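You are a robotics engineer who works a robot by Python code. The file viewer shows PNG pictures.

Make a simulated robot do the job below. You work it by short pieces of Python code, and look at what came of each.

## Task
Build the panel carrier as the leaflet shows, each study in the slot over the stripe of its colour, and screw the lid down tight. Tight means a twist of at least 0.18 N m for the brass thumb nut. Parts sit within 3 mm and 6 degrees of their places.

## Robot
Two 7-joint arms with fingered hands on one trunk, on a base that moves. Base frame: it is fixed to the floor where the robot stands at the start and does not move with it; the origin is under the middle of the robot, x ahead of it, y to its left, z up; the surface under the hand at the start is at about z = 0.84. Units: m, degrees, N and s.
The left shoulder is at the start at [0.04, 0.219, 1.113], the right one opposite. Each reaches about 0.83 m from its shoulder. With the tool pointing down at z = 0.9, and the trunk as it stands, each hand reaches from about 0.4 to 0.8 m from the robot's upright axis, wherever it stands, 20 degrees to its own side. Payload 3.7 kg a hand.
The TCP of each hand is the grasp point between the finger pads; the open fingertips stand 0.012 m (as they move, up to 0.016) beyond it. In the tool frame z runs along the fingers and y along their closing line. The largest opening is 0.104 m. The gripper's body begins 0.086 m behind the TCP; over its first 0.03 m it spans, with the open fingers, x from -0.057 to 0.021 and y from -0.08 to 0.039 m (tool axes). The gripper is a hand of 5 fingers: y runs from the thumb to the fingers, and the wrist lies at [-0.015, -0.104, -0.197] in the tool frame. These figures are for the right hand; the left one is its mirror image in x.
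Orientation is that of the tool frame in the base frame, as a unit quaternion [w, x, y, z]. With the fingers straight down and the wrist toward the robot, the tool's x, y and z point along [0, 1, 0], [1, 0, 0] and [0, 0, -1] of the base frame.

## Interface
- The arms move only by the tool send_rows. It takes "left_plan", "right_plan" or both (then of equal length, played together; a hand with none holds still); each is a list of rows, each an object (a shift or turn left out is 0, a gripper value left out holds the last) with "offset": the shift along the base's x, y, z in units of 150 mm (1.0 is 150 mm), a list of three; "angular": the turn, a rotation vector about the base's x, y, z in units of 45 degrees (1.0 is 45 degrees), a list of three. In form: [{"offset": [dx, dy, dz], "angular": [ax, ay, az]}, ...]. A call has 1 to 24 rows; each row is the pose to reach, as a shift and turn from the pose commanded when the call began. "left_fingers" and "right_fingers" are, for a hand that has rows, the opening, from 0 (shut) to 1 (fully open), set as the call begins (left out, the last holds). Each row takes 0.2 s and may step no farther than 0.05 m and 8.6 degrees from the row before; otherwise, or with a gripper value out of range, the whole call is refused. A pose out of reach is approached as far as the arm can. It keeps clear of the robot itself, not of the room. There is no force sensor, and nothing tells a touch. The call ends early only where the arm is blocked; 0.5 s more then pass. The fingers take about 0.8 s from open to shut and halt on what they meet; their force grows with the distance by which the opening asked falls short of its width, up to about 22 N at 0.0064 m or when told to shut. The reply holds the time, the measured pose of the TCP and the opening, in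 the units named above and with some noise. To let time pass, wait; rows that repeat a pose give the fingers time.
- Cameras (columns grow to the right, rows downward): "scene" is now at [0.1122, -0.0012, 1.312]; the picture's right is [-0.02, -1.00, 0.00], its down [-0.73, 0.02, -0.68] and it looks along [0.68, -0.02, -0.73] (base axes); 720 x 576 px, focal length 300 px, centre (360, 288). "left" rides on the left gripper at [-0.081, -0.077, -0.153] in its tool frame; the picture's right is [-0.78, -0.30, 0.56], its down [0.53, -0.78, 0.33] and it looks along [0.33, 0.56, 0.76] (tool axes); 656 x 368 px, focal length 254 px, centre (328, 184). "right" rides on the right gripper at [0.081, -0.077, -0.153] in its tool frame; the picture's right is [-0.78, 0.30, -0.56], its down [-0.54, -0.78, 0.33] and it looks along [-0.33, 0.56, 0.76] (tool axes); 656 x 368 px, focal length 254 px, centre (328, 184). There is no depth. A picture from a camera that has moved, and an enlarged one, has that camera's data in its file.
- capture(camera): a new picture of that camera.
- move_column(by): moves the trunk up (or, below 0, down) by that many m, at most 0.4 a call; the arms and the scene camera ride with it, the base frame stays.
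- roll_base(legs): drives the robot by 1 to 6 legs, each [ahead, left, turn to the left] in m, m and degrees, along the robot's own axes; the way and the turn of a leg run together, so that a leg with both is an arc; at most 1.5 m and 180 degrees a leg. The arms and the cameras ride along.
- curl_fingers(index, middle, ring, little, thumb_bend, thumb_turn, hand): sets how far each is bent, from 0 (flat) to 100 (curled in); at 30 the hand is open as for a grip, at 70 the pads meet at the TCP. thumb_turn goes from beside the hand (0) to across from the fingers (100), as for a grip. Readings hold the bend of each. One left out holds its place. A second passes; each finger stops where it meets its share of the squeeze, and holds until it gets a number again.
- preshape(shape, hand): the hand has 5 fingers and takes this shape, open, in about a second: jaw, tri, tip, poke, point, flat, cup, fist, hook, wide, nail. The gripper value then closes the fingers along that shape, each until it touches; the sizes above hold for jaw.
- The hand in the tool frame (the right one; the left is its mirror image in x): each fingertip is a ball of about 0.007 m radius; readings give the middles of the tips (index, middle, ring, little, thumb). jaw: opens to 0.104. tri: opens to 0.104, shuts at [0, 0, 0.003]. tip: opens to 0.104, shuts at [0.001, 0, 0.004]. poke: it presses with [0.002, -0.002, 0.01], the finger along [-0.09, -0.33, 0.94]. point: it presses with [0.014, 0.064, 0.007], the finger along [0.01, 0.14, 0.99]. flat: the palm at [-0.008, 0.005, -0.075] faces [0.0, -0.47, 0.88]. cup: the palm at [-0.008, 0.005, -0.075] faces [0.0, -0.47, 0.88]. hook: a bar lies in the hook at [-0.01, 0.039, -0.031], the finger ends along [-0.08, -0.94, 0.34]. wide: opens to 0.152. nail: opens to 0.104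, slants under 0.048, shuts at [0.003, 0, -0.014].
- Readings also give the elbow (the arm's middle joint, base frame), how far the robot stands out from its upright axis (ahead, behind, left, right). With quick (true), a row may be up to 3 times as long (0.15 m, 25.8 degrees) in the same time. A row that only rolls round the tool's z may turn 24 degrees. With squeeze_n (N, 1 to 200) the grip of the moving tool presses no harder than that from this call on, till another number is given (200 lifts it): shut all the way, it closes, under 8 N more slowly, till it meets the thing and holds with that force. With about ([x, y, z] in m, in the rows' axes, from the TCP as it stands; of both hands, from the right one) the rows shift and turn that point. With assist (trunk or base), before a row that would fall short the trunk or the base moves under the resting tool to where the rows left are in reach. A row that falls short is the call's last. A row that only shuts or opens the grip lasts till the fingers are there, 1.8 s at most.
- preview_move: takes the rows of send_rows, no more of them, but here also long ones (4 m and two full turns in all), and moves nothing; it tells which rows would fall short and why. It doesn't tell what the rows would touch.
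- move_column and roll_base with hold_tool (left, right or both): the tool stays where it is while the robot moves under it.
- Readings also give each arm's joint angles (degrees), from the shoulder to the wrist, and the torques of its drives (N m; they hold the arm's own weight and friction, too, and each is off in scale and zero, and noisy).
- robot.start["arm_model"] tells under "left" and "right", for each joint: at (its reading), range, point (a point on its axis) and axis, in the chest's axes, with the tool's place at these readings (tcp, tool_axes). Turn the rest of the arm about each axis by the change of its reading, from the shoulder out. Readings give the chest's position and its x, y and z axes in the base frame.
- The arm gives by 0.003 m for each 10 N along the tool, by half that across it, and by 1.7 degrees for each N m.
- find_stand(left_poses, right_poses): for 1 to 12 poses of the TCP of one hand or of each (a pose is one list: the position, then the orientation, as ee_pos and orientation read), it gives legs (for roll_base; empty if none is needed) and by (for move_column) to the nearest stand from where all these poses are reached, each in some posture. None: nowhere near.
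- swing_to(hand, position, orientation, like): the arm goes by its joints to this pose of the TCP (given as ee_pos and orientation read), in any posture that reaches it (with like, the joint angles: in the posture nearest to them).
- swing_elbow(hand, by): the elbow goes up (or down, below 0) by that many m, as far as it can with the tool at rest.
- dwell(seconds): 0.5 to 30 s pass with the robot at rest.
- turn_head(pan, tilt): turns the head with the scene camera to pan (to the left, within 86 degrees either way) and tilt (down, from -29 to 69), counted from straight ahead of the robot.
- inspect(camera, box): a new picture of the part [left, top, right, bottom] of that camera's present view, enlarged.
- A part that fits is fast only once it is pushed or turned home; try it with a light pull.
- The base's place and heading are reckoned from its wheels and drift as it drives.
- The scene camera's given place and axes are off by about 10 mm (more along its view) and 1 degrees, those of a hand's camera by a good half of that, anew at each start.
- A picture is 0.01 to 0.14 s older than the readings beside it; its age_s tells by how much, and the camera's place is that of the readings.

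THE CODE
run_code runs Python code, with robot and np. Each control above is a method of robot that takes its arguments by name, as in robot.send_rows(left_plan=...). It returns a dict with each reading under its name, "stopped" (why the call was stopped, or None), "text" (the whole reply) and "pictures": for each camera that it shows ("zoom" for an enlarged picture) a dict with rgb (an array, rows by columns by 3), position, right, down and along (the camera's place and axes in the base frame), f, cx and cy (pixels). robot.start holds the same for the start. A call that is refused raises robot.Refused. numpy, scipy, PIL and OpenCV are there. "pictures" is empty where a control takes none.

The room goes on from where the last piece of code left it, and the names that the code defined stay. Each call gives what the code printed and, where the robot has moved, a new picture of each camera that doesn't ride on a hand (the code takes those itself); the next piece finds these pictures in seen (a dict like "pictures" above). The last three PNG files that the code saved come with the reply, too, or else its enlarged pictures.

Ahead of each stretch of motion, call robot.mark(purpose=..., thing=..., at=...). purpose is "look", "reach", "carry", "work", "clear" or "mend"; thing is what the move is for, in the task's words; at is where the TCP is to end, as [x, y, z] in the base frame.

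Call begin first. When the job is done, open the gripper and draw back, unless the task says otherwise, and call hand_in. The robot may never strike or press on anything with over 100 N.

Request:
begin()

```text
The code runs in /workdir/runs/start0.
time: 0.0
left_ee_pos: [0.4597, 0.3301, 1.0668]
left_orientation: [-0.002, 0.707, 0.708, -0.001]
left_opening: 0.1038
left_shape: jaw
left_bend: [30.0, 30.0, 30.0, 30.0, 30.0, 97.0]
left_fingertips: [[-0.0066, 0.0575, 0.0034], [0.0112, 0.0589, 0.0032], [0.0281, 0.0595, 0.0004], [0.0438, 0.0574, -0.0188], [0.0002, -0.0586, 0.0018]]
left_joint angles: [64.9, 58.5, -24.3, 113.0, 66.7, -106.6, 33.7]
left_joint torques: [9.45, 3.72, 4.47, 0.64, -0.52, 0.81, 0.09]
left_elbow: [0.2049, 0.4845, 1.0543]
right_ee_pos: [0.4625, -0.1647, 1.1512]
right_orientation: [-0.001, 0.707, 0.707, 0.0]
right_opening: 0.1036
right_shape: jaw
right_bend: [30.0, 30.0, 30.0, 30.0, 30.0, 97.0]
right_fingertips: [[0.006, 0.058, 0.0029], [-0.0109, 0.0589, 0.0039], [-0.0276, 0.0593, -0.0002], [-0.0428, 0.0572, -0.0191], [-0.0002, -0.0588, 0.0021]]
right_joint angles: [100.0, 38.4, -54.5, 106.6, -106.3, 112.2, -121.6]
right_joint torques: [11.96, -1.33, 6.5, -1.63, -0.65, -0.57, -0.13]
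right_elbow: [0.2933, -0.4043, 1.169]
trunk travel left (down, up): [-0.35, 0.121]
robot x, y, heading: [0.0014, -0.0001, 0.0]
stands out: [0.539, 0.374, 0.565, 0.479]
chest position: [0.0026, 0.0008, 1.1122]
chest axes: [[1.0, 0.0, -0.0018], [0.0, 1.0, -0.0007], [0.0018, 0.0007, 1.0]]
head pan, tilt: [-1.3, 47.1]
at 0 s; pictures: scene
```

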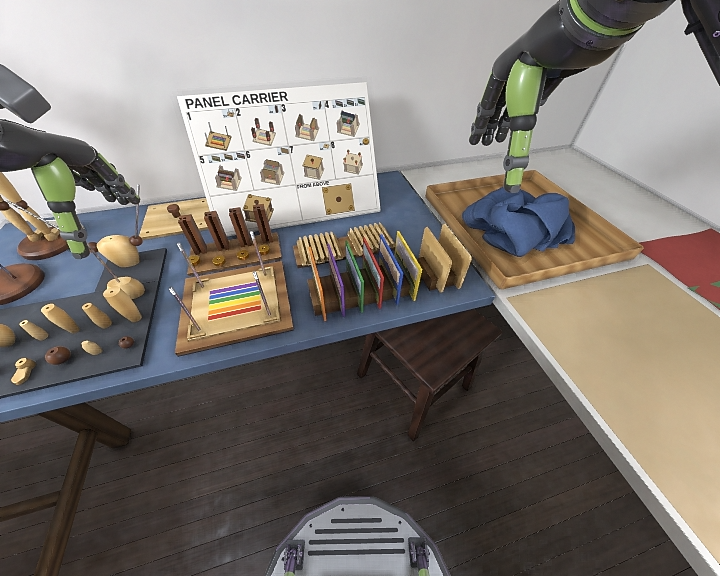

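```python
from PIL import Image
import os
def save(p,name):
    Image.fromarray(np.asarray(p['rgb']).astype('uint8')).save(name)
print(robot.start.keys())
print(robot.start['arm_model'])
r=robot.inspect(camera='scene',box=[170,75,390,235]); z=r['pictures']['zoom']; print(z['rgb'].shape,{k:v for k,v in z.items() if k!='rgb'})
save(z,'a.png')
r=robot.inspect(camera='scene',box=[130,190,310,360]); z=r['pictures']['zoom']; save(z,'b.png')
r=robot.inspect(camera='scene',box=[285,200,485,340]); z=r['pictures']['zoom']; save(z,'c.png')
```

```text
dict_keys(['stopped', 'text', 'time', 'left_ee_pos', 'left_orientation', 'left_opening', 'left_shape', 'left_bend', 'left_fingertips', 'left_joint angles', 'left_joint torques', 'left_elbow', 'right_ee_pos', 'right_orientation', 'right_opening', 'right_shape', 'right_bend', 'right_fingertips', 'right_joint angles', 'right_joint torques', 'right_elbow', 'trunk travel left (down, up)', 'robot x, y, heading', 'stands out', 'chest position', 'chest axes', 'head pan, tilt', 'pictures', 'arm_model'])
{'left': {'at': [64.91, 58.55, -24.35, 113.05, 66.67, -106.64, 33.72], 'range': [[-66.0, 170.0], [-23.0, 147.0], [-147.0, 147.0], [2.0, 144.0], [-164.0, 164.0], [-115.0, 115.0], [-172.0, 172.0]], 'point': [[0.038, 0.1498, 0.0008], [0.038, 0.2184, 0.0008], [0.0831, 0.2996, -0.0201], [0.2021, 0.4847, -0.0554], [0.2597, 0.4488, 0.0123], [0.3517, 0.3428, 0.1535], [0.3849, 0.3428, 0.1096]], 'axis': [[0.0, -1.0, -0.0007], [0.4225, -0.0006, 0.9064], [-0.473, -0.8532, 0.2199], [0.5302, -0.4749, -0.7024], [-0.4624, 0.5324, -0.7091], [-0.4425, -0.8315, -0.3358], [-0.6038, -0.0005, 0.7971]], 'slides': [False, False, False, False, False, False, False], 'tcp': [0.4567, 0.328, -0.0435], 'tool_axes': [[0.0001, 1.0, 0.0007], [1.0, -0.0001, 0.0025], [0.0025, 0.0007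, -1.0]]}, 'right': {'at': [99.99, 38.36, -54.5, 106.61, -106.28, 112.17, -121.56], 'range': [[-66.0, 170.0], [-23.0, 147.0], [-147.0, 147.0], [2.0, 144.0], [-164.0, 164.0], [-115.0, 115.0], [-172.0, 172.0]], 'point': [[0.038, -0.1514, 0.0006], [0.038, -0.2199, 0.0005], [0.1115, -0.279, 0.0135], [0.2908, -0.4041, 0.0572], [0.3227, -0.3384, 0.1192], [0.3543, -0.1814, 0.2375], [0.3875, -0.1813, 0.1937]], 'axis': [[0.0, -1.0, -0.0007], [0.1752, 0.0007, -0.9845], [0.772, -0.6207, 0.137], [-0.4975, -0.4559, 0.738], [0.1585, 0.7887, 0.594], [-0.6792, 0.5238, -0.5141], [0.6038, 0.0005, -0.7971]], 'slides': [False, False, False, False, False, False, False], 'tcp': [0.4592, -0.1662, 0.0405], 'tool_axes': [[0.0, 1.0, 0.0007], [1.0, -0.0001, 0.0025], [0.0025, 0.0007, -1.0]]}}
(576, 720, 3) {'position': array([ 1.122e-01, -1.200e-03,  1.312e+00]), 'right': array([-2.320e-02, -9.997e-01,  7.000e-04]), 'down': array([-0.7337,  0.0165, -0.6792]), 'along': array([ 0.6791, -0.0163, -0.7339]), 'f': 981.3, 'cx': 621.8, 'cy': 723.3, 'age_s': 0.097}
at 0 s; pictures: a.png, b.png, c.png
```

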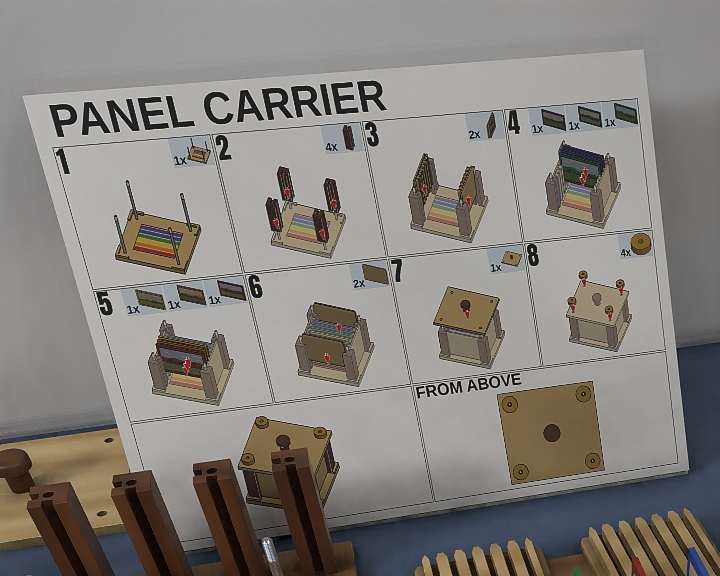

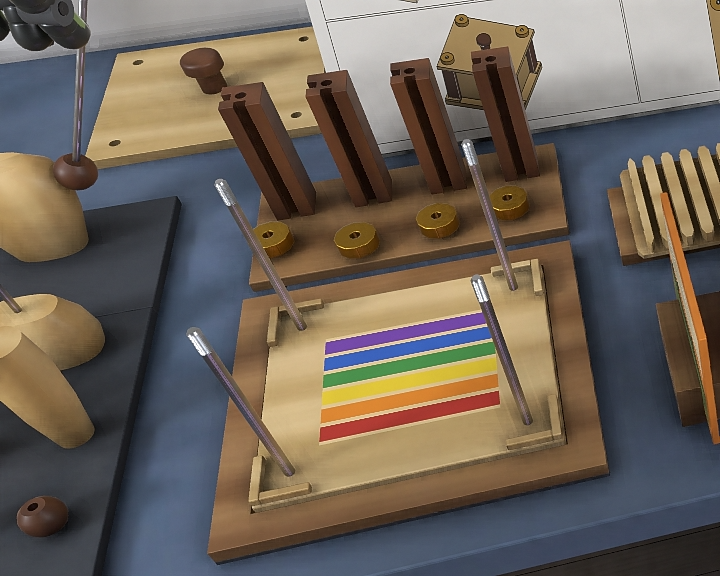

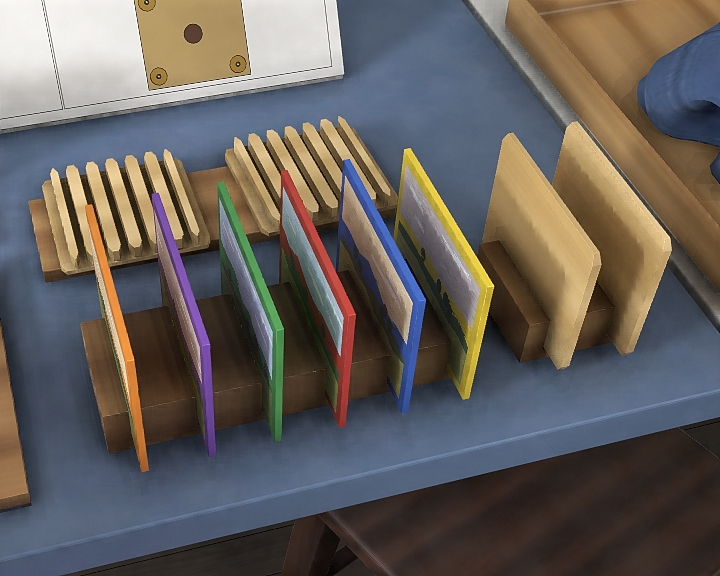

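```python
def zoom(box,name,cam='scene'):
    r=robot.inspect(camera=cam,box=box); z=r['pictures']['zoom']; save(z,name); return z
zoom([185,100,285,160],'a.png');zoom([275,95,375,155],'b.png');zoom([190,145,290,205],'c.png')
```

```text
at 0 s; pictures: a.png, b.png, c.png
```

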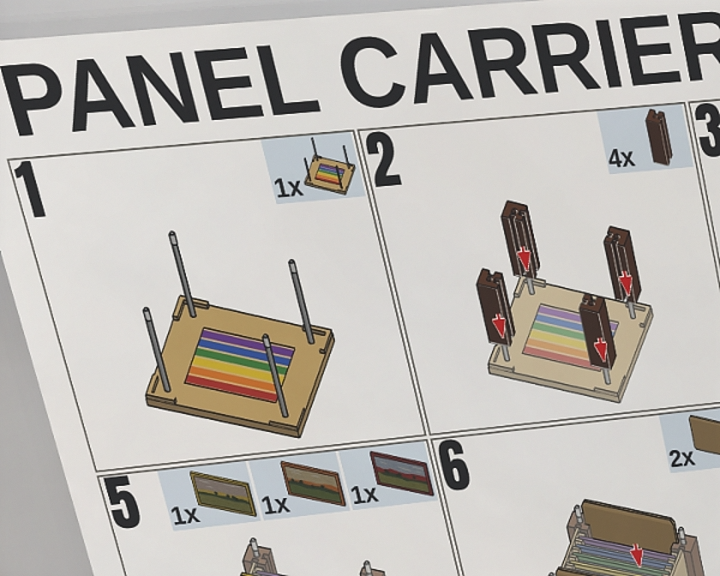

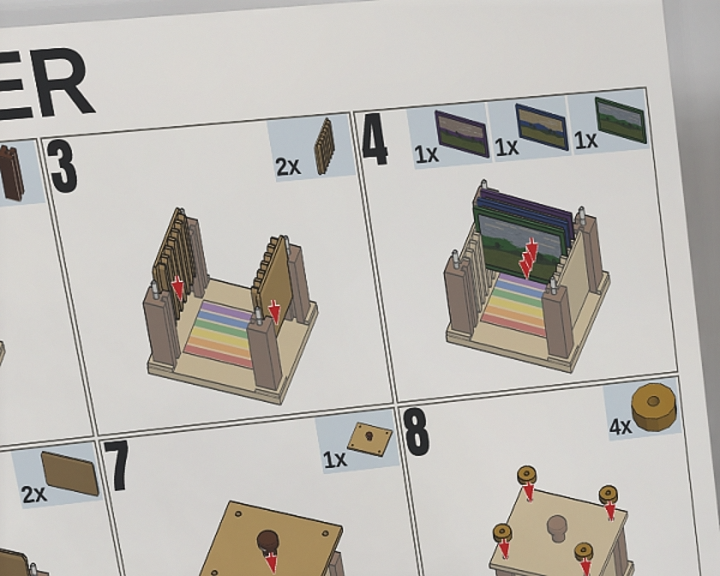

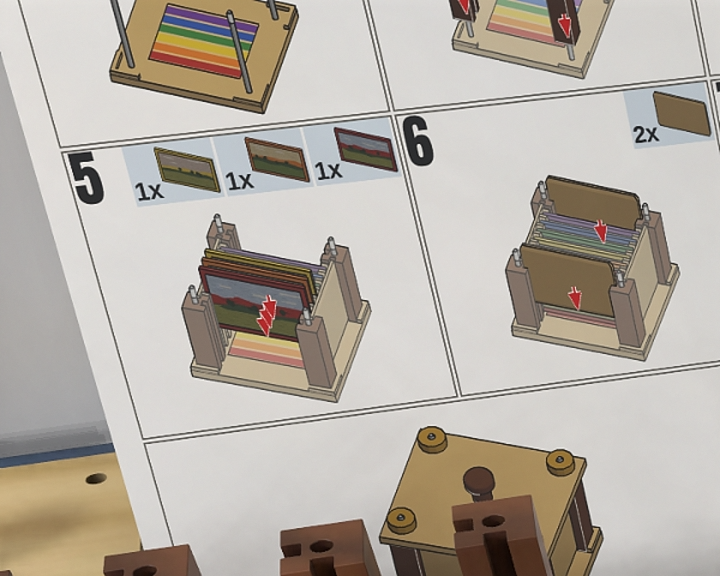

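```python
zoom([165,190,285,286],'a.png');zoom([285,215,405,311],'b.png');zoom([280,135,390,223],'c.png')
```

```text
at 0 s; pictures: a.png, b.png, c.png
```

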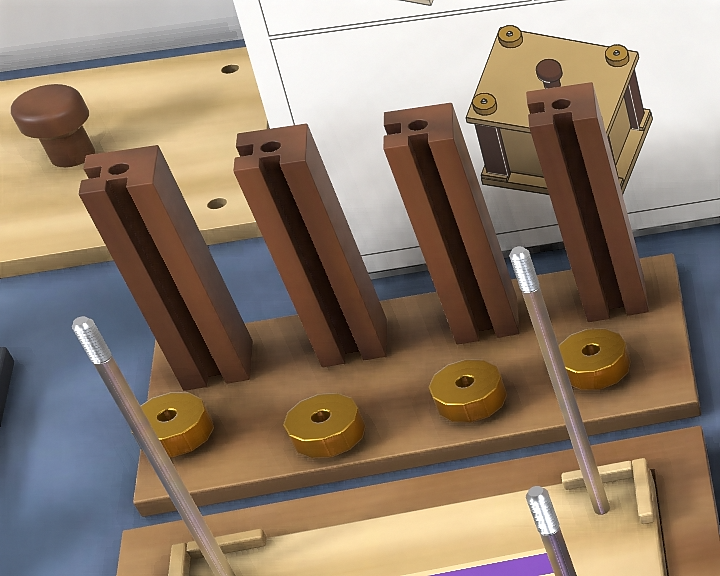

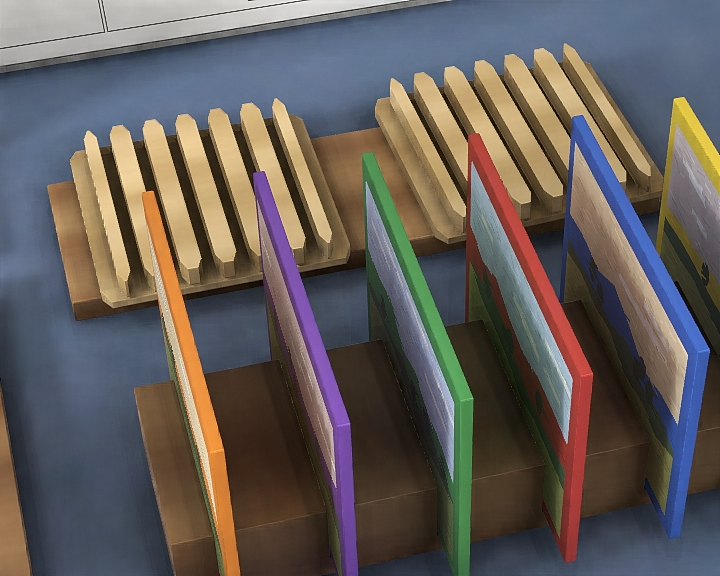

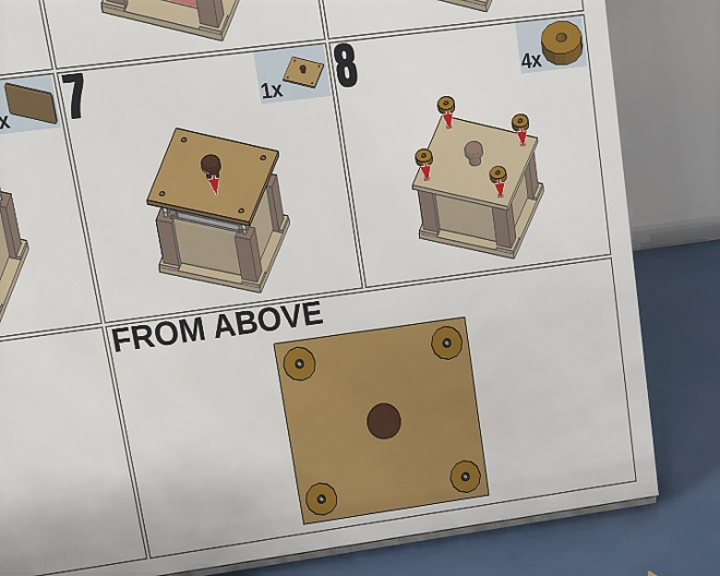

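```python
import cv2
from scipy.spatial.transform import Rotation as Rot
np.set_printoptions(precision=4,suppress=True,linewidth=150)
def ray(p,u,v):
    d=np.array(p['along'])+np.array(p['right'])*(u-p['cx'])/p['f']+np.array(p['down'])*(v-p['cy'])/p['f']
    return np.array(p['position']),d/np.linalg.norm(d)
def bp(p,u,v,z):
    o,d=ray(p,u,v); return o+d*(z-o[2])/d[2]
def proj(p,X):
    d=np.array(X)-np.array(p['position']); a=d@np.array(p['along'])
    return np.stack([p['cx']+p['f']*(d@np.array(p['right']))/a,p['cy']+p['f']*(d@np.array(p['down']))/a],-1)
L0=robot.capture(camera='left')['pictures']['left']; R0=robot.capture(camera='right')['pictures']['right']
save(L0,'a.png'); save(R0,'b.png')
S0=robot.start['pictures']['scene']
for n,(u,v) in dict(tabFL=(0,421),tabFR=(492,304),tabBR=(402,171),baseFL=(176,355),baseFR=(293,330),baseBR=(283,262),rackFL=(312,310),lid=(141,238)).items():
    print(n,bp(S0,u,v,0.84))
for p in (L0,R0): print({k:v for k,v in p.items() if k!='rgb'})
```

```text
tabFL [0.286  0.5416 0.84  ]
tabFR [ 0.4983 -0.2805  0.84  ]
tabBR [ 1.0811 -0.1651  0.84  ]
baseFL [0.3942 0.3189 0.84  ]
baseFR [0.4432 0.118  0.84  ]
baseBR [0.6356 0.1659 0.84  ]
rackFL [0.4909 0.0861 0.84  ]
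lid [0.7341 0.5393 0.84  ]
{'position': array([0.3841, 0.2485, 1.2197]), 'right': array([-0.2962, -0.7774, -0.5549]), 'down': array([-0.7781,  0.5334, -0.3319]), 'along': array([ 0.5539,  0.3335, -0.7628]), 'f': 254.4, 'cx': 328.0, 'cy': 184.0, 'age_s': 0.104}
{'position': array([ 0.3873, -0.0832,  1.302 ]), 'right': array([ 0.2963, -0.776 ,  0.5567]), 'down': array([-0.7777, -0.5344, -0.331 ]), 'along': array([ 0.5544, -0.335 , -0.7619]), 'f': 254.4, 'cx': 328.0, 'cy': 184.0, 'age_s': 0.097}
at 0 s; pictures: a.png, b.png
```

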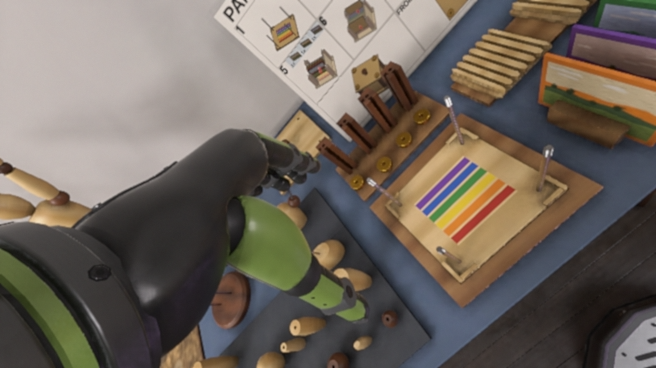

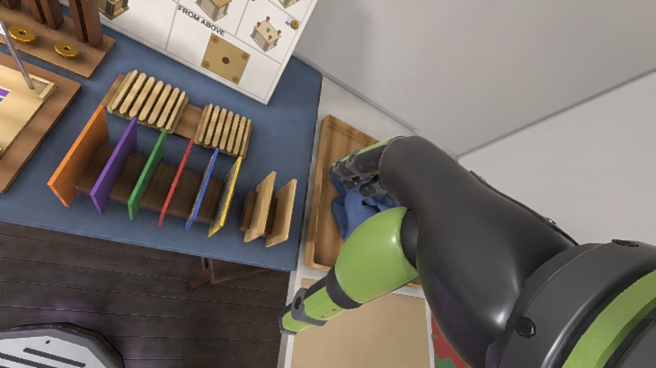

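```python
Lb=zoom([360,80,620,320],'a.png','left')
Lp=zoom([305,55,455,195],'b.png','left')
Rc=zoom([90,55,270,175],'c.png','right')
print(Lb['rgb'].shape,Lp['rgb'].shape,Rc['rgb'].shape)
```

```text
(368, 656, 3) (368, 656, 3) (368, 656, 3)
at 0 s; pictures: a.png, b.png, c.png
```

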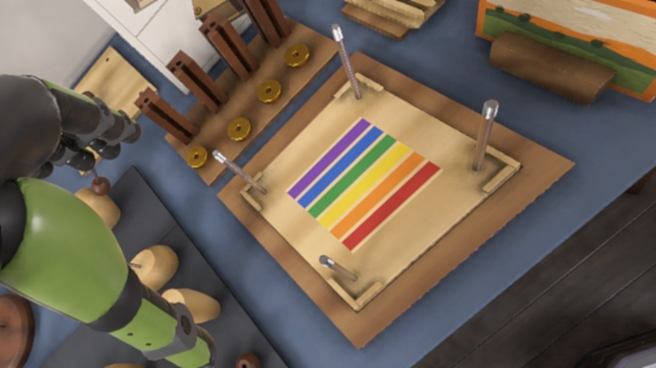

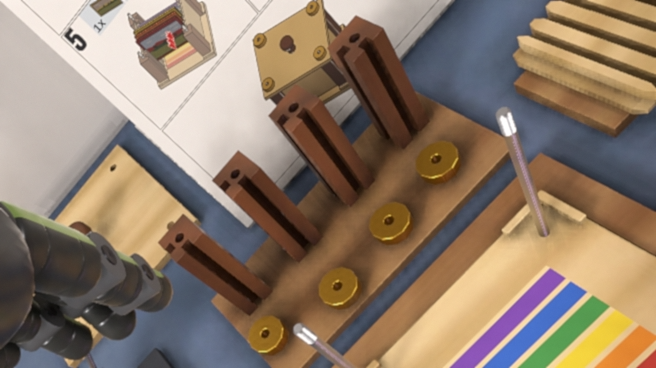

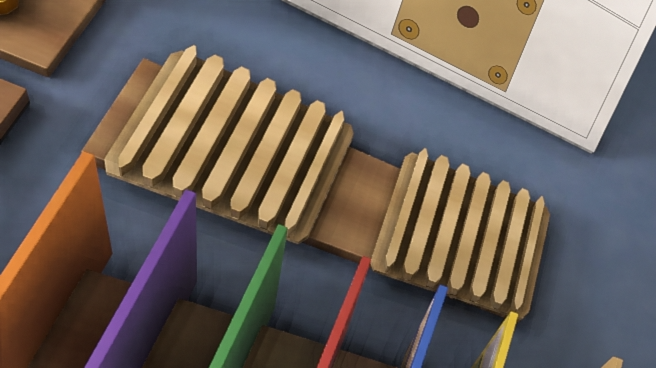

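```python
PIC={}
def Z(key,cam,box,show=None,scale=1):
    r=robot.inspect(camera=cam,box=[int(round(b)) for b in box]); z=dict(r['pictures']['zoom']); z['cam']=cam; z['st']={k:v for k,v in r.items() if k not in('pictures','text')}
    PIC[key]=z
    if show: 
        im=np.asarray(z['rgb']).astype('uint8')
        if scale!=1: im=cv2.resize(im,None,fx=scale,fy=scale,interpolation=cv2.INTER_CUBIC)
        Image.fromarray(im).save(show)
    return z
Z('s_base','scene',[160,235,300,347],'a.png')
Z('l_base','left',[355,85,615,310],'b.png',2)
Z('r_base','right',[0,0,200,112],'c.png',2)
```

```text
at 0 s; pictures: a.png, b.png, c.png
```

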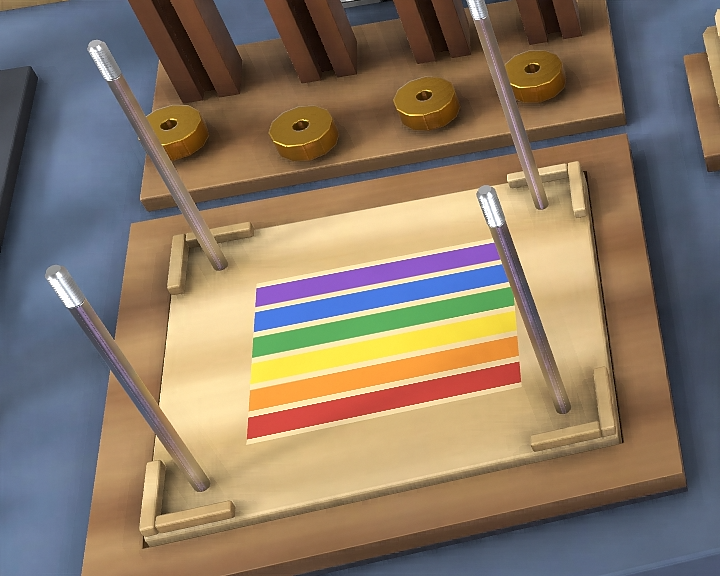

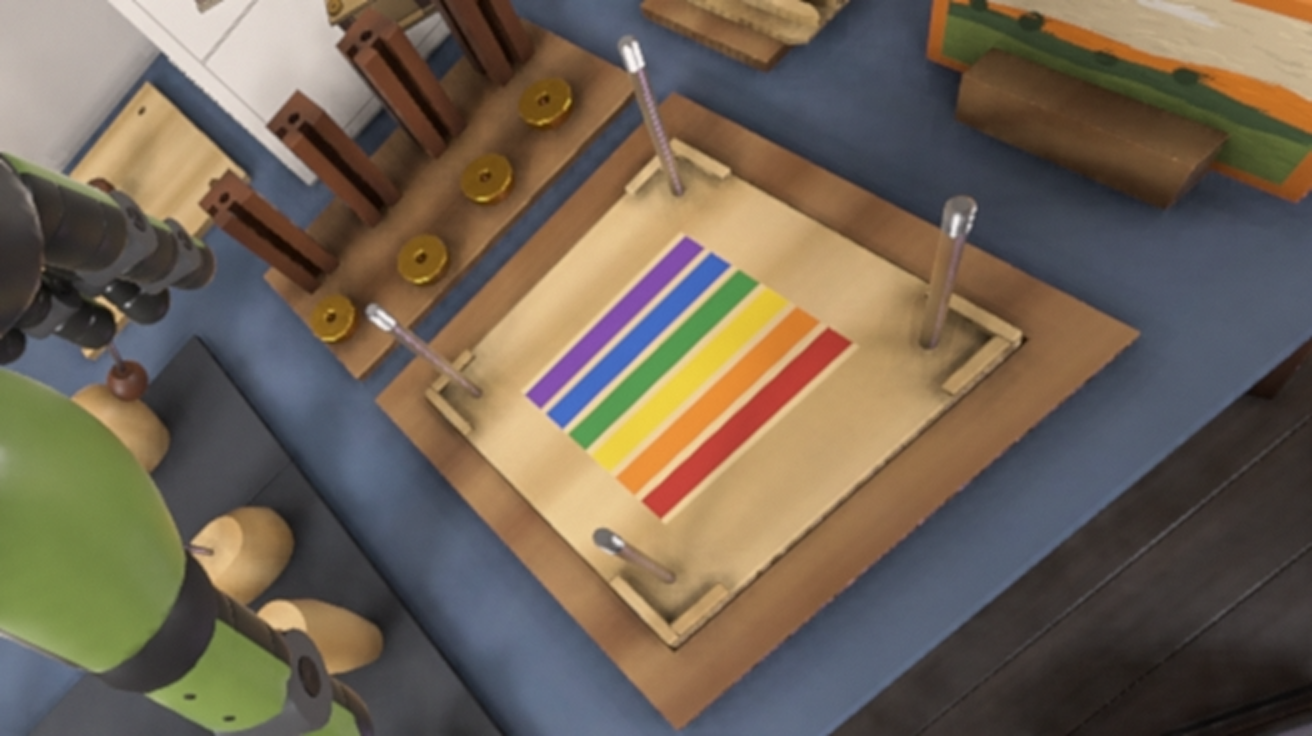

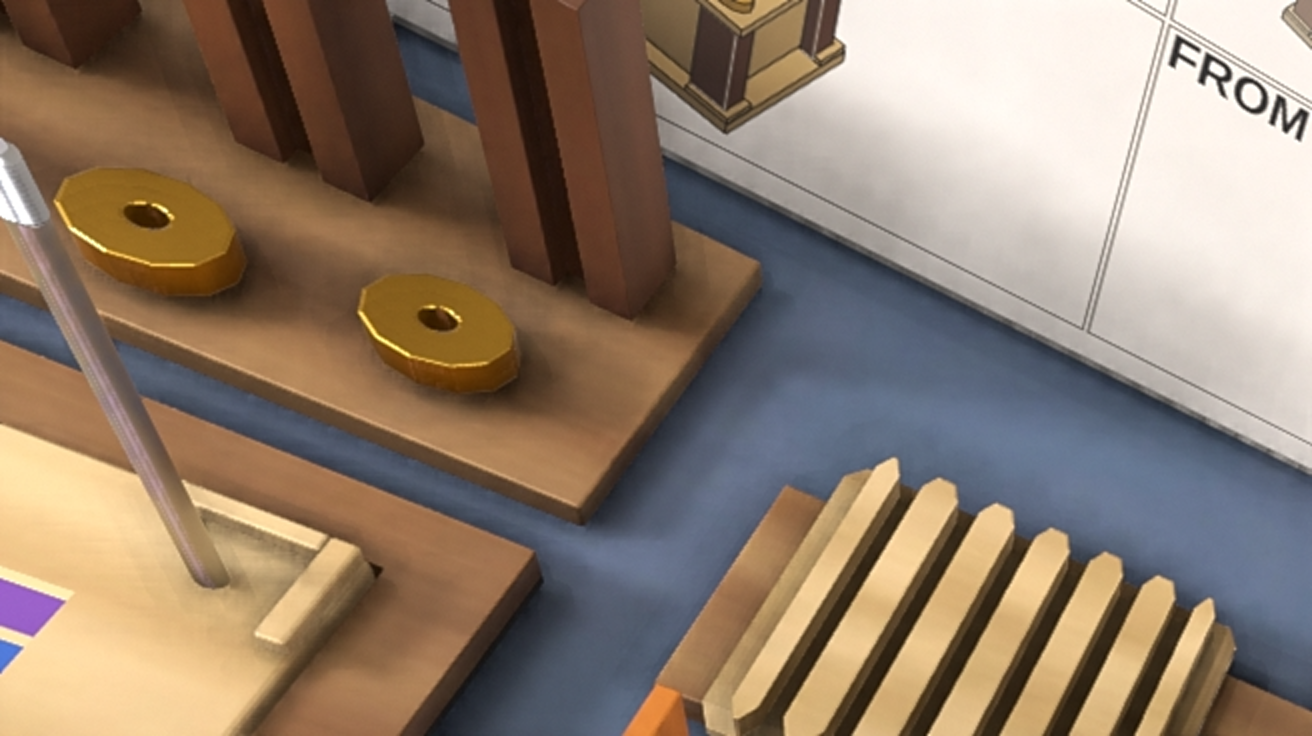

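```python
Z('s_rack','scene',[290,205,480,335],'a.png',1.8)
Z('r_rack','right',[35,90,315,255],'b.png',2)
Z('l_rack','left',[440,0,656,150],'c.png',2)
```

```text
at 0 s; pictures: a.png, b.png, c.png
```

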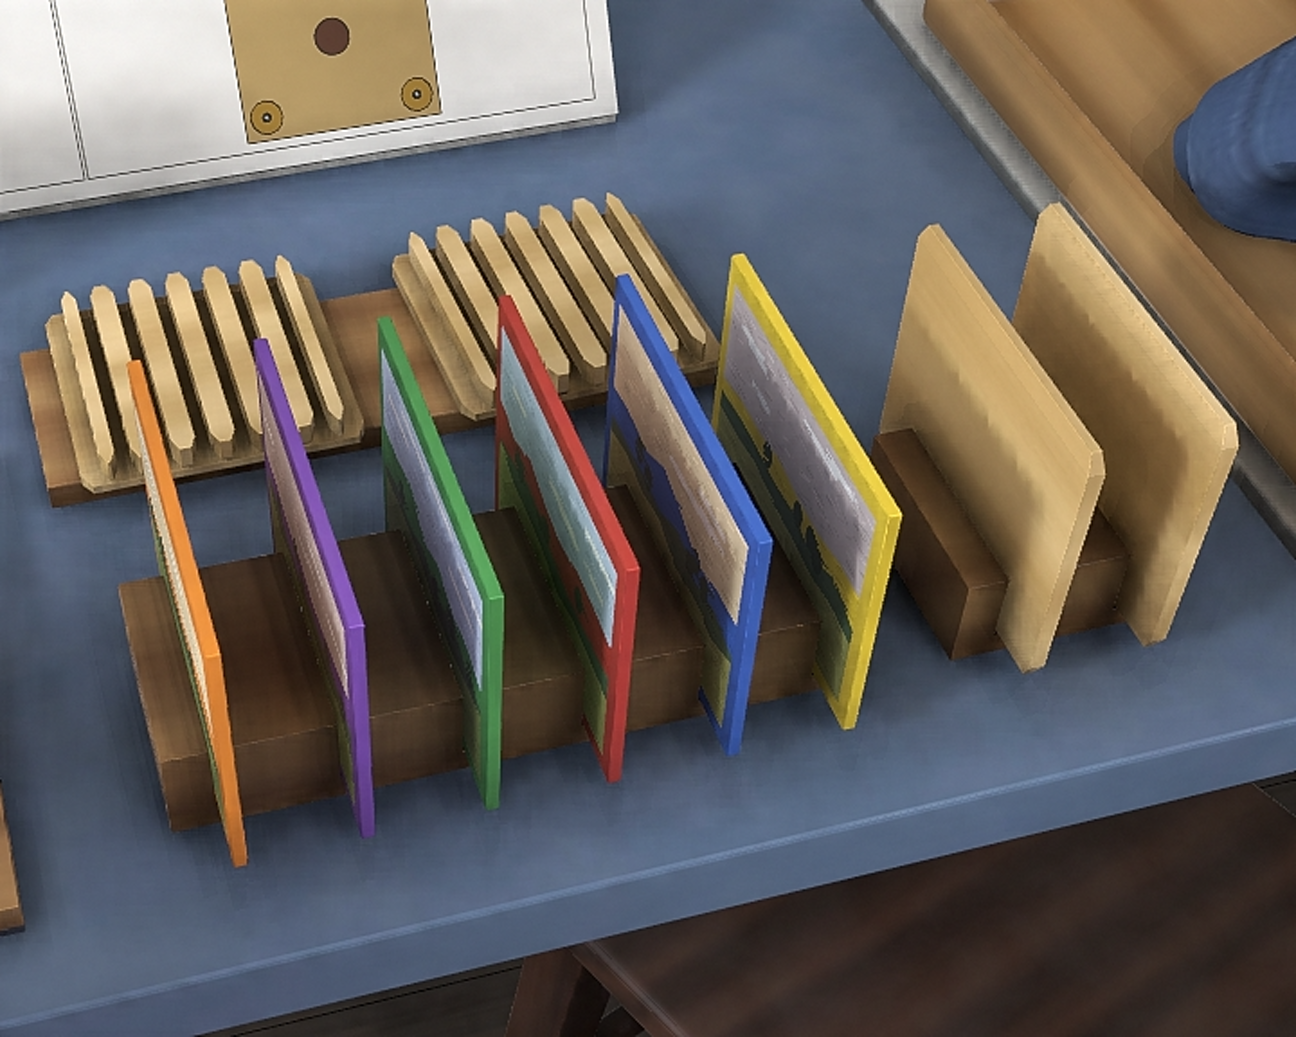

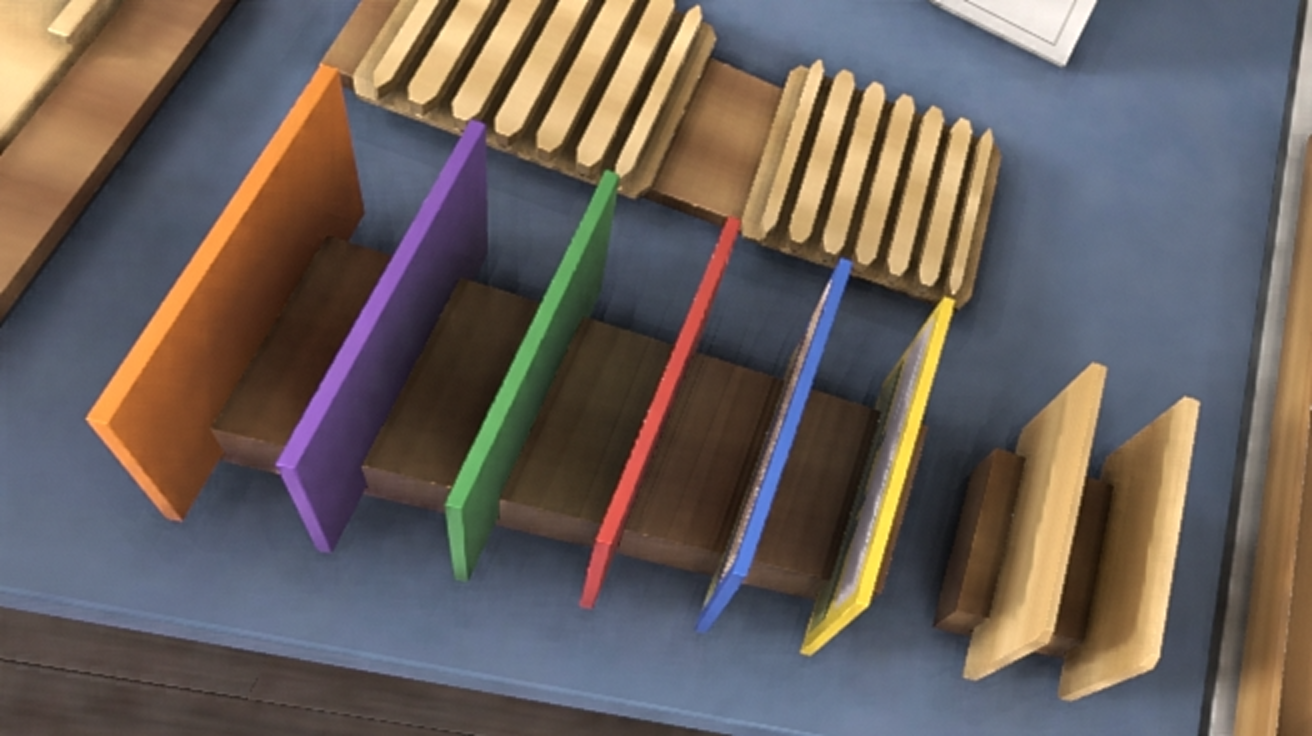

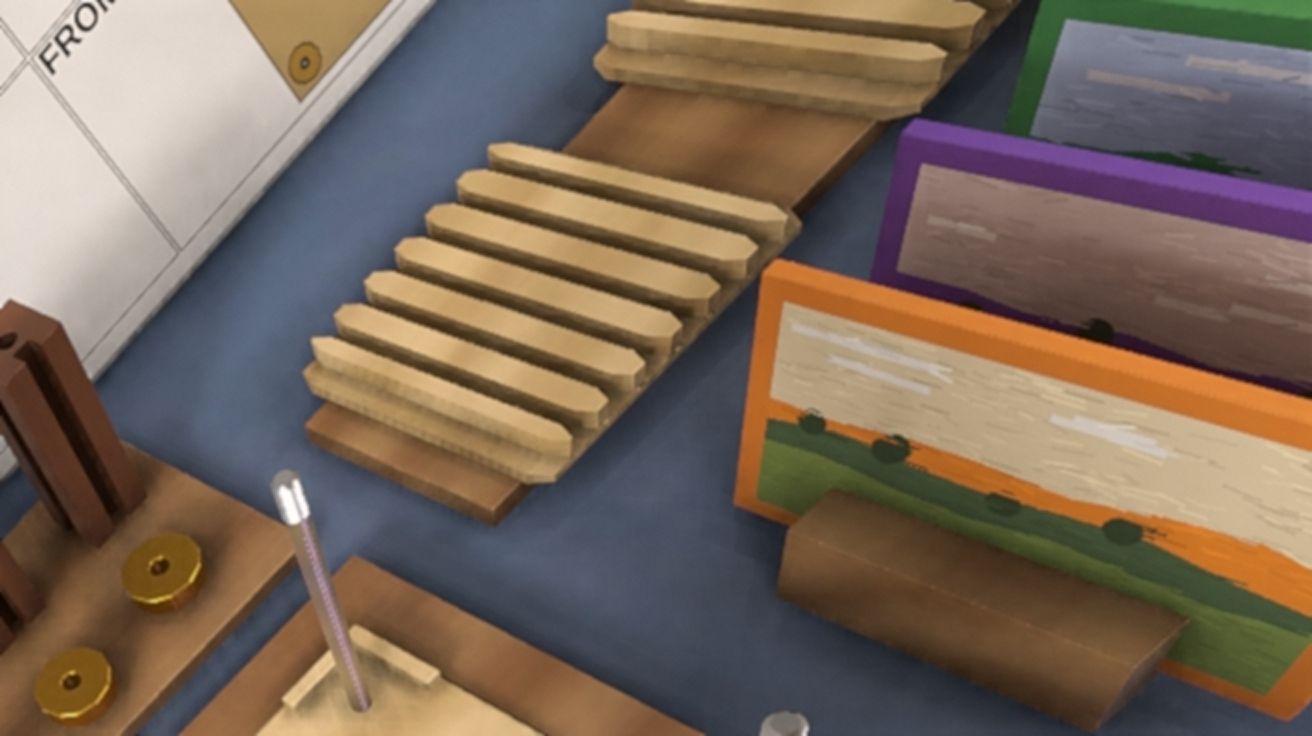

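```python
from scipy.optimize import least_squares
OBS=[]
def add(key,scale,**pts):
    for n,(u,v) in pts.items(): OBS.append((key,n,u/scale,v/scale))
add('s_base',1,pFL=(257.5,288),rNL=(247,439),rNR=(521,382),bFL=(201,486),bFR=(563,409),bBL=(220,266),bBR=(541,205),tFL=(56,269),tFR=(486,189),tBL=(97,44),n1=(168,124),n2=(301,126),n3=(424,95),n4=(531,69),fBL=(131,224),fBR=(627,135),fFR=(686,488))
add('l_base',2,pFL=(526,396),pFR=(686,236),rNR=(852,343),rNL=(662,519),bFL=(670,578),bFR=(929,343),bBL=(477,392),bBR=(678,191),tFL=(603,537),tFR=(960,208),tBL=(371,311),tBR=(627,42),n1=(333,317),n2=(422,257),n3=(487,176),n4=(546,99),fBL=(376,401),fBR=(673,92),fFR=(1139,333))
add('r_base',2,pFR=(66,601),bBR=(211,579),n3=(146,213),n4=(439,317),fBR=(535,551),c1r1f=(894,458),c1r7f=(1211,598),cbBL=(785,486))
add('s_rack',1.8,oF=(134,362),pF=(261,340),gF=(385,319),rF=(505,296),bF=(623,275),yF=(738,255),oN=(212,657),pN=(354,625),gN=(493,598),rN=(628,569),bN=(760,543),yN=(889,515),oB=(239,865),pB=(367,835),gB=(491,807),rB=(614,780),bB=(732,754),yB=(848,728),leafLR=(417,94),rkFLt=(158,761),rkFLb=(171,831),rkBLt=(118,584),cbFL=(48,489),cbBL=(20,354),cbFLb=(52,506),c1r1f=(67,291),c1r7f=(281,255),c2r1f=(414,233),c2r7f=(610,193),c1r1n=(107,463),c1r7n=(338,417),c2r7n=(702,346),w1F=(934,225),w2F=(1056,203),w1N=(1092,450),w2N=(1229,422))
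add('r_rack',2,oF=(330,67),pF=(477,122),gF=(611,172),rF=(733,218),bF=(845,260),yF=(948,298),oN=(97,419),pN=(287,467),gN=(455,505),rN=(604,542),bN=(739,574),yN=(863,603),oB=(173,519),pB=(324,550),gB=(461,579),rB=(587,607),bB=(702,631),yB=(806,654),c1r7f=(698,5),c2r1f=(820,60),c2r7f=(990,128),c1r1n=(379,88),c1r7n=(620,177),c2r7n=(953,294),w1F=(1099,367),w2F=(1192,402),w1N=(1046,631),w2N=(1152,657))
add('l_rack',2,oF=(773,264),pF=(911,123),leafLR=(304,62),c1r1f=(312,339),c1r7f=(488,147),c2r1f=(608,15),c1r1n=(571,437),c1r7n=(787,214),cbFL=(494,507),cbBL=(306,425),cbFLb=(496,524),rkBLt=(789,533),rkFLt=(1119,675),rkFLb=(1098,729),n4=(160,566),n3=(71,681),tBR=(286,477),bBR=(360,706),fBR=(354,556))
DELTA={c:np.zeros(6) for c in('scene','left','right')}
def camR(p):
    M=np.array([p['right'],p['down'],p['along']]).T; U,_,Vt=np.linalg.svd(M); return U@Vt
def cor(p,D=None):
    D=(D or DELTA)[p['cam']]; R=camR(p); R2=R@Rot.from_rotvec(D[3:]).as_matrix()
    q=dict(p); q['position']=np.array(p['position'])+R@D[:3]; q['right'],q['down'],q['along']=R2.T; return q
def tri(obs,D=None):
    A=np.zeros((3,3));b=np.zeros(3)
    for k,u,v in obs:
        o,d=ray(cor(PIC[k],D),u,v); M=np.eye(3)-np.outer(d,d); A+=M;b+=M@o
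    return np.linalg.solve(A,b)
def BA(OBS):
    names=sorted({o[1] for o in OBS}); names=[n for n in names if len({o[0] for o in OBS if o[1]==n})>1]
    X0=np.array([tri([(k,u,v) for k,m,u,v in OBS if m==n]) for n in names])
    cams=['scene','left','right']
    ob=[o for o in OBS if o[1] in names]
    def f(x):
        D={c:x[6*i:6*i+6] for i,c in enumerate(cams)}; X=x[18:].reshape(-1,3); C={k:cor(PIC[k],D) for k in {o[0] for o in ob}}
        r=[]
        for k,n,u,v in ob: r+=list((proj(C[k],X[names.index(n)])-[u-.5*0,v])/C[k]['f']/0.001)
        for c,s,a in(('scene',.008,.012),('left',.004,.007),('right',.004,.007)): r+=list(D[c][:3]/s)+list(D[c][3:]/a)
        return np.array(r)
    s=least_squares(f,np.r_[np.zeros(18),X0.ravel()],loss='soft_l1',x_scale=0.001)
    return {c:s.x[6*i:6*i+6] for i,c in enumerate(cams)},dict(zip(names,s.x[18:].reshape(-1,3))),s
DELTA,PT,s=BA(OBS)
print(DELTA, np.sqrt(np.mean(s.fun**2)))
c=np.mean([PT[k] for k in('bFL','bFR','bBL','bBR')],0)
v=PT['bBL']+PT['bBR']-PT['bFL']-PT['bFR']; w=PT['bFL']+PT['bBL']-PT['bFR']-PT['bBR']
print(c,np.degrees(np.arctan2(v[1],v[0])),np.degrees(np.arctan2(-w[0],w[1])))
th=np.arctan2(-w[0],w[1]); RT=Rot.from_euler('z',th).as_matrix()
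for n in PT: print(n,PT[n],RT.T@(PT[n]-[c[0],c[1],0]))
```

```text
{'scene': array([0., 0., 0., 0., 0., 0.]), 'left': array([0., 0., 0., 0., 0., 0.]), 'right': array([0., 0., 0., 0., 0., 0.])} 7.692331710175798
[0.501  0.2341 0.8625] 15.026827522526075 17.036719342531285
bB [ 0.481  -0.0826  0.8644] [-0.1119 -0.297   0.8644]
bBL [0.5335 0.3062 0.8688] [0.0523 0.0594 0.8688]
bBR [0.5697 0.1892 0.8578] [ 0.0526 -0.063   0.8578]
bF [ 0.5801 -0.0544  0.9573] [-0.0088 -0.299   0.9573]
bFL [0.4325 0.2792 0.8648] [-0.0523  0.0631  0.8648]
bFR [0.4681 0.1619 0.8587] [-0.0526 -0.0595  0.8587]
bN [ 0.4812 -0.0821  0.9479] [-0.1115 -0.2966  0.9479]
c1r1f [0.6852 0.1295 0.8661] [ 0.1455 -0.154   0.8661]
c1r1n [0.6002 0.1056 0.8653] [ 0.0572 -0.1519  0.8653]
c1r7f [0.7037 0.0567 0.8642] [ 0.1418 -0.229   0.8642]
c1r7n [0.6205 0.0335 0.8655] [ 0.0555 -0.2268  0.8655]
c2r1f [0.7207 0.0106 0.8633] [ 0.1446 -0.2781  0.8633]
c2r7f [ 0.7034 -0.0624  0.8987] [ 0.1067 -0.3428  0.8987]
c2r7n [ 0.6308 -0.0876  0.8901] [ 0.0299 -0.3456  0.8901]
cbBL [0.6677 0.145  0.8534] [ 0.1333 -0.1341  0.8534]
cbFL [0.6078 0.1285 0.8524] [ 0.0712 -0.1323  0.8524]
cbFLb [0.6077 0.1285 0.8445] [ 0.0711 -0.1322  0.8445]
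fBL [0.5551 0.3489 0.8705] [0.0854 0.0939 0.8705]
fBR [0.6164 0.1629 0.8534] [ 0.0895 -0.1019  0.8534]
fFR [0.4429 0.114  0.8457] [-0.0908 -0.0979  0.8457]
gB [ 0.4641 -0.0147  0.863 ] [-0.1081 -0.2271  0.863 ]
gF [0.5663 0.012  0.953 ] [-0.0026 -0.2315  0.953 ]
gN [ 0.4652 -0.0149  0.9455] [-0.1072 -0.2276  0.9455]
leafLR [0.9199 0.0152 0.7814] [ 0.3364 -0.332   0.7814]
n1 [0.6016 0.3468 0.8817] [0.1292 0.0783 0.8817]
n2 [0.6071 0.2958 0.8745] [0.1195 0.0279 0.8745]
n3 [0.6301 0.2502 0.8645] [ 0.1282 -0.0225  0.8645]
n4 [0.6487 0.2077 0.8633] [ 0.1335 -0.0685  0.8633]
oB [0.4468 0.0536 0.8607] [-0.1047 -0.1567  0.8607]
oF [0.5643 0.0859 0.9366] [ 0.0171 -0.1603  0.9366]
oN [0.4482 0.0535 0.9433] [-0.1033 -0.1572  0.9433]
pB [0.4556 0.0193 0.8621] [-0.1063 -0.1921  0.8621]
pF [0.574  0.0513 0.9363] [ 0.0162 -0.1962  0.9363]
pFL [0.5214 0.2884 0.8683] [0.0355 0.046  0.8683]
pFR [0.5495 0.1977 0.8519] [ 0.0358 -0.049   0.8519]
pN [0.4562 0.0188 0.9455] [-0.1059 -0.1927  0.9455]
rB [ 0.4723 -0.049   0.8642] [-0.1104 -0.2623  0.8642]
rF [ 0.573  -0.0214  0.9556] [-0.006  -0.2654  0.9556]
rN [ 0.4729 -0.0486  0.9474] [-0.1097 -0.2621  0.9474]
rNL [0.4524 0.27   0.8649] [-0.0359  0.0485  0.8649]
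rNR [0.4804 0.1799 0.8594] [-0.0356 -0.0458  0.8594]
rkBLt [0.5437 0.0966 0.8729] [ 0.0006 -0.144   0.8729]
rkFLb [0.4763 0.0776 0.842 ] [-0.0695 -0.1424  0.842 ]
rkFLt [0.4783 0.0791 0.8697] [-0.0671 -0.1416  0.8697]
tBL [0.5314 0.3054 0.9803] [0.05   0.0592 0.9803]
tBR [0.3841 0.2485 1.2197] [-0.1075  0.048   1.2197]
tFL [0.4329 0.2791 0.9758] [-0.0519  0.063   0.9758]
tFR [0.4683 0.1625 0.9707] [-0.0523 -0.0589  0.9707]
w1F [ 0.593  -0.1417  0.9644] [-0.0221 -0.3863  0.9644]
w1N [ 0.5061 -0.1687  0.9558] [-0.1132 -0.3867  0.9558]
w2F [ 0.601  -0.1772  0.9658] [-0.0249 -0.4226  0.9658]
w2N [ 0.5149 -0.2054  0.9569] [-0.1154 -0.4243  0.9569]
yB [ 0.4889 -0.116   0.8659] [-0.1142 -0.3312  0.8659]
yF [ 0.5878 -0.0871  0.9584] [-0.0111 -0.3325  0.9584]
yN [ 0.4896 -0.1157  0.9492] [-0.1133 -0.3311  0.9492]
at 0 s; pictures: none, as the robot has not moved
```

```python
def BA(OBS,verbose=True):
    names=sorted({o[1] for o in OBS})
    names=[n for n in names if np.ptp(np.array([PIC[o[0]]['position'] for o in OBS if o[1]==n]),axis=0).max()>0.02]
    X0=np.array([tri([(k,u,v) for k,m,u,v in OBS if m==n]) for n in names])
    cams=['scene','left','right']
    ob=[o for o in OBS if o[1] in names]
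    def f(x):
        x=x*0.001
        D={c:x[6*i:6*i+6] for i,c in enumerate(cams)}; X=x[18:].reshape(-1,3); C={k:cor(PIC[k],D) for k in {o[0] for o in ob}}
        r=[]
        for k,n,u,v in ob: r+=list((proj(C[k],X[names.index(n)])-[u,v])/C[k]['f']/0.001)
        for c,s,a in(('scene',.008,.012),('left',.004,.007),('right',.004,.007)): r+=list(D[c][:3]/s)+list(D[c][3:]/a)
        return np.array(r)
    s=least_squares(f,np.r_[np.zeros(18),X0.ravel()*1000],loss='soft_l1',max_nfev=60)
    x=s.x*.001
    if verbose:
        for i,o in enumerate(ob):
            e=s.fun[2*i:2*i+2]
            if np.linalg.norm(e)>2: print('bad',o,e)
    return {c:x[6*i:6*i+6] for i,c in enumerate(cams)},dict(zip(names,x[18:].reshape(-1,3))),s
DELTA,PT,s=BA(OBS)
print(DELTA, np.sqrt(np.mean(s.fun**2)))
c=np.mean([PT[k] for k in('bFL','bFR','bBL','bBR')],0)
v=PT['bBL']+PT['bBR']-PT['bFL']-PT['bFR']; w=PT['bFL']+PT['bBL']-PT['bFR']-PT['bBR']
print(c,np.degrees(np.arctan2(v[1],v[0])),np.degrees(np.arctan2(-w[0],w[1])))
th=np.arctan2(-w[0],w[1]); RT=Rot.from_euler('z',th).as_matrix()
for n in PT: print(n,PT[n],RT.T@(PT[n]-[c[0],c[1],0]))
```

```text
bad ('s_base', 'fFR', 686.0, 488.0) [ 1.325  -5.4149]
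bad ('l_base', 'n3', 243.5, 88.0) [-2.0233  0.0357]
bad ('l_base', 'n4', 273.0, 49.5) [-2.0419  0.2375]
bad ('s_rack', 'leafLR', 231.66666666666666, 52.22222222222222) [-0.3367 33.9559]
bad ('s_rack', 'rkFLt', 87.77777777777777, 422.77777777777777) [-0.8534  3.2709]
bad ('s_rack', 'c1r1n', 59.44444444444444, 257.22222222222223) [2.1719 0.0647]
{'scene': array([ 0.0003, -0.0021,  0.0089, -0.0219,  0.0002, -0.0094]), 'left': array([ 0.0007,  0.0041, -0.0005,  0.    , -0.0025,  0.0214]), 'right': array([ 0.0022, -0.0012, -0.0003,  0.003 ,  0.0064, -0.0001])} 2.184873583304365
[0.5028 0.2385 0.8411] 15.14140115086323 15.043682371601927
bB [ 0.4916 -0.0858  0.8363] [-0.095  -0.3103  0.8363]
bBL [0.5407 0.3146 0.8399] [0.0564 0.0636 0.8399]
bBR [0.5732 0.1917 0.8396] [ 0.0558 -0.0635  0.8396]
bF [ 0.6031 -0.0551  0.9248] [ 0.0207 -0.3096  0.9248]
bFL [0.4319 0.2849 0.843 ] [-0.0564  0.0632  0.843 ]
bFR [0.4653 0.1628 0.842 ] [-0.0558 -0.0634  0.842 ]
bN [ 0.4916 -0.0848  0.9247] [-0.0948 -0.3094  0.9247]
c1r1f [0.6928 0.1308 0.8473] [ 0.1556 -0.1533  0.8473]
c1r1n [0.6049 0.1059 0.8475] [ 0.0642 -0.1546  0.8475]
c1r7f [0.7137 0.0568 0.8464] [ 0.1565 -0.2302  0.8464]
c1r7n [0.6246 0.0324 0.8487] [ 0.0641 -0.2307  0.8487]
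c2r1f [0.7268 0.0089 0.8461] [ 0.1568 -0.2799  0.8461]
c2r7f [ 0.7501 -0.0644  0.8469] [ 0.1602 -0.3567  0.8469]
c2r7n [ 0.662  -0.0921  0.8469] [ 0.068  -0.3606  0.8469]
cbBL [0.6754 0.1467 0.8338] [ 0.1429 -0.1335  0.8338]
cbFL [0.6068 0.1282 0.8353] [ 0.0719 -0.1336  0.8353]
cbFLb [0.6067 0.1283 0.8266] [ 0.0718 -0.1334  0.8266]
fBL [0.5676 0.3627 0.8356] [0.0948 0.103  0.8356]
fBR [0.6204 0.1643 0.8361] [ 0.0943 -0.1022  0.8361]
fFR [0.4388 0.1142 0.8338] [-0.094  -0.1034  0.8338]
gB [ 0.4728 -0.0145  0.8366] [-0.0947 -0.2366  0.8366]
gF [0.5852 0.0157 0.9234] [ 0.0217 -0.2366  0.9234]
gN [ 0.4735 -0.0144  0.9239] [-0.094  -0.2366  0.9239]
leafLR [0.9306 0.0099 0.7323] [ 0.3538 -0.3318  0.7323]
n1 [0.6189 0.361  0.8452] [0.144  0.0881 0.8452]
n2 [0.6188 0.3037 0.8442] [0.1289 0.0328 0.8442]
n3 [0.6376 0.2548 0.8446] [ 0.1344 -0.0192  0.8446]
n4 [0.6553 0.2103 0.8447] [ 0.14   -0.0669  0.8447]
oB [0.4538 0.0564 0.8359] [-0.0946 -0.1632  0.8359]
oF [0.5665 0.0859 0.9236] [ 0.0219 -0.1639  0.9236]
oN [0.4547 0.0566 0.9238] [-0.0937 -0.1632  0.9238]
pB [0.4633 0.0209 0.8366] [-0.0946 -0.1999  0.8366]
pF [0.5759 0.0509 0.9237] [ 0.0219 -0.2002  0.9237]
pFL [0.5265 0.2956 0.8411] [0.0377 0.0489 0.8411]
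pFR [0.5528 0.201  0.8402] [ 0.0385 -0.0493  0.8402]
pN [0.4634 0.0205 0.925 ] [-0.0946 -0.2004  0.925 ]
rB [ 0.4818 -0.0504  0.837 ] [-0.0952 -0.2736  0.837 ]
rF [ 0.5939 -0.0198  0.9246] [ 0.0209 -0.2731  0.9246]
rN [ 0.4821 -0.0497  0.9251] [-0.0948 -0.273   0.9251]
rNL [0.4525 0.2752 0.8426] [-0.039   0.0485  0.8426]
rNR [0.4784 0.1813 0.8413] [-0.0384 -0.0489  0.8413]
rkBLt [0.5401 0.0963 0.8581] [-0.0009 -0.147   0.8581]
rkFLb [0.4713 0.0775 0.8285] [-0.0722 -0.1474  0.8285]
rkFLt [0.473  0.079  0.8558] [-0.0702 -0.1464  0.8558]
tBL [0.5417 0.3141 0.9545] [0.0572 0.0629 0.9545]
tFL [0.4333 0.2838 0.9577] [-0.0554  0.0618  0.9577]
tFR [0.4656 0.1624 0.9572] [-0.0557 -0.0639  0.9572]
w1F [ 0.6203 -0.1497  0.9295] [ 0.0127 -0.4055  0.9295]
w1N [ 0.5196 -0.1763  0.9309] [-0.0914 -0.405   0.9309]
w2F [ 0.63   -0.1886  0.9302] [ 0.0119 -0.4455  0.9302]
w2N [ 0.5295 -0.2151  0.9318] [-0.092  -0.445   0.9318]
yB [ 0.5003 -0.121   0.8371] [-0.0957 -0.3465  0.8371]
yF [ 0.613  -0.0904  0.9243] [ 0.021  -0.3463  0.9243]
yN [ 0.501  -0.1204  0.9252] [-0.0949 -0.3461  0.9252]
at 0 s; pictures: none, as the robot has not moved
```

```python
Z('s_post','scene',[135,185,285,280],'a.png',1.8)
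Z('l_post','left',[270,55,450,200],'b.png',2)
Z('s_wide','scene',[0,80,240,400],'c.png',1.5)
AM=robot.start['arm_model']
def fk(hand,q):
    m=AM[hand]; R=np.eye(3); t=np.zeros(3); P=[];A=[]
    for i in range(7):
        a=np.array(m['axis'][i]); a=a/np.linalg.norm(a); p=np.array(m['point'][i])
        P.append(R@p+t);A.append(R@a)
        Ri=Rot.from_rotvec(a*np.radians(q[i]-m['at'][i])).as_matrix()
        t=t+R@(p-Ri@p); R=R@Ri
    return R@np.array(m['tcp'])+t, R@np.array(m['tool_axes']).T, np.array(P),np.array(A)
print(fk('left',robot.start['left_joint angles'])[:2])
```

```text
(array([ 0.4569,  0.3277, -0.0433]), array([[ 0.001 ,  1.    ,  0.003 ],
       [ 1.    , -0.001 , -0.0009],
       [-0.0009,  0.003 , -1.    ]]))
at 0 s; pictures: a.png, b.png, c.png
```

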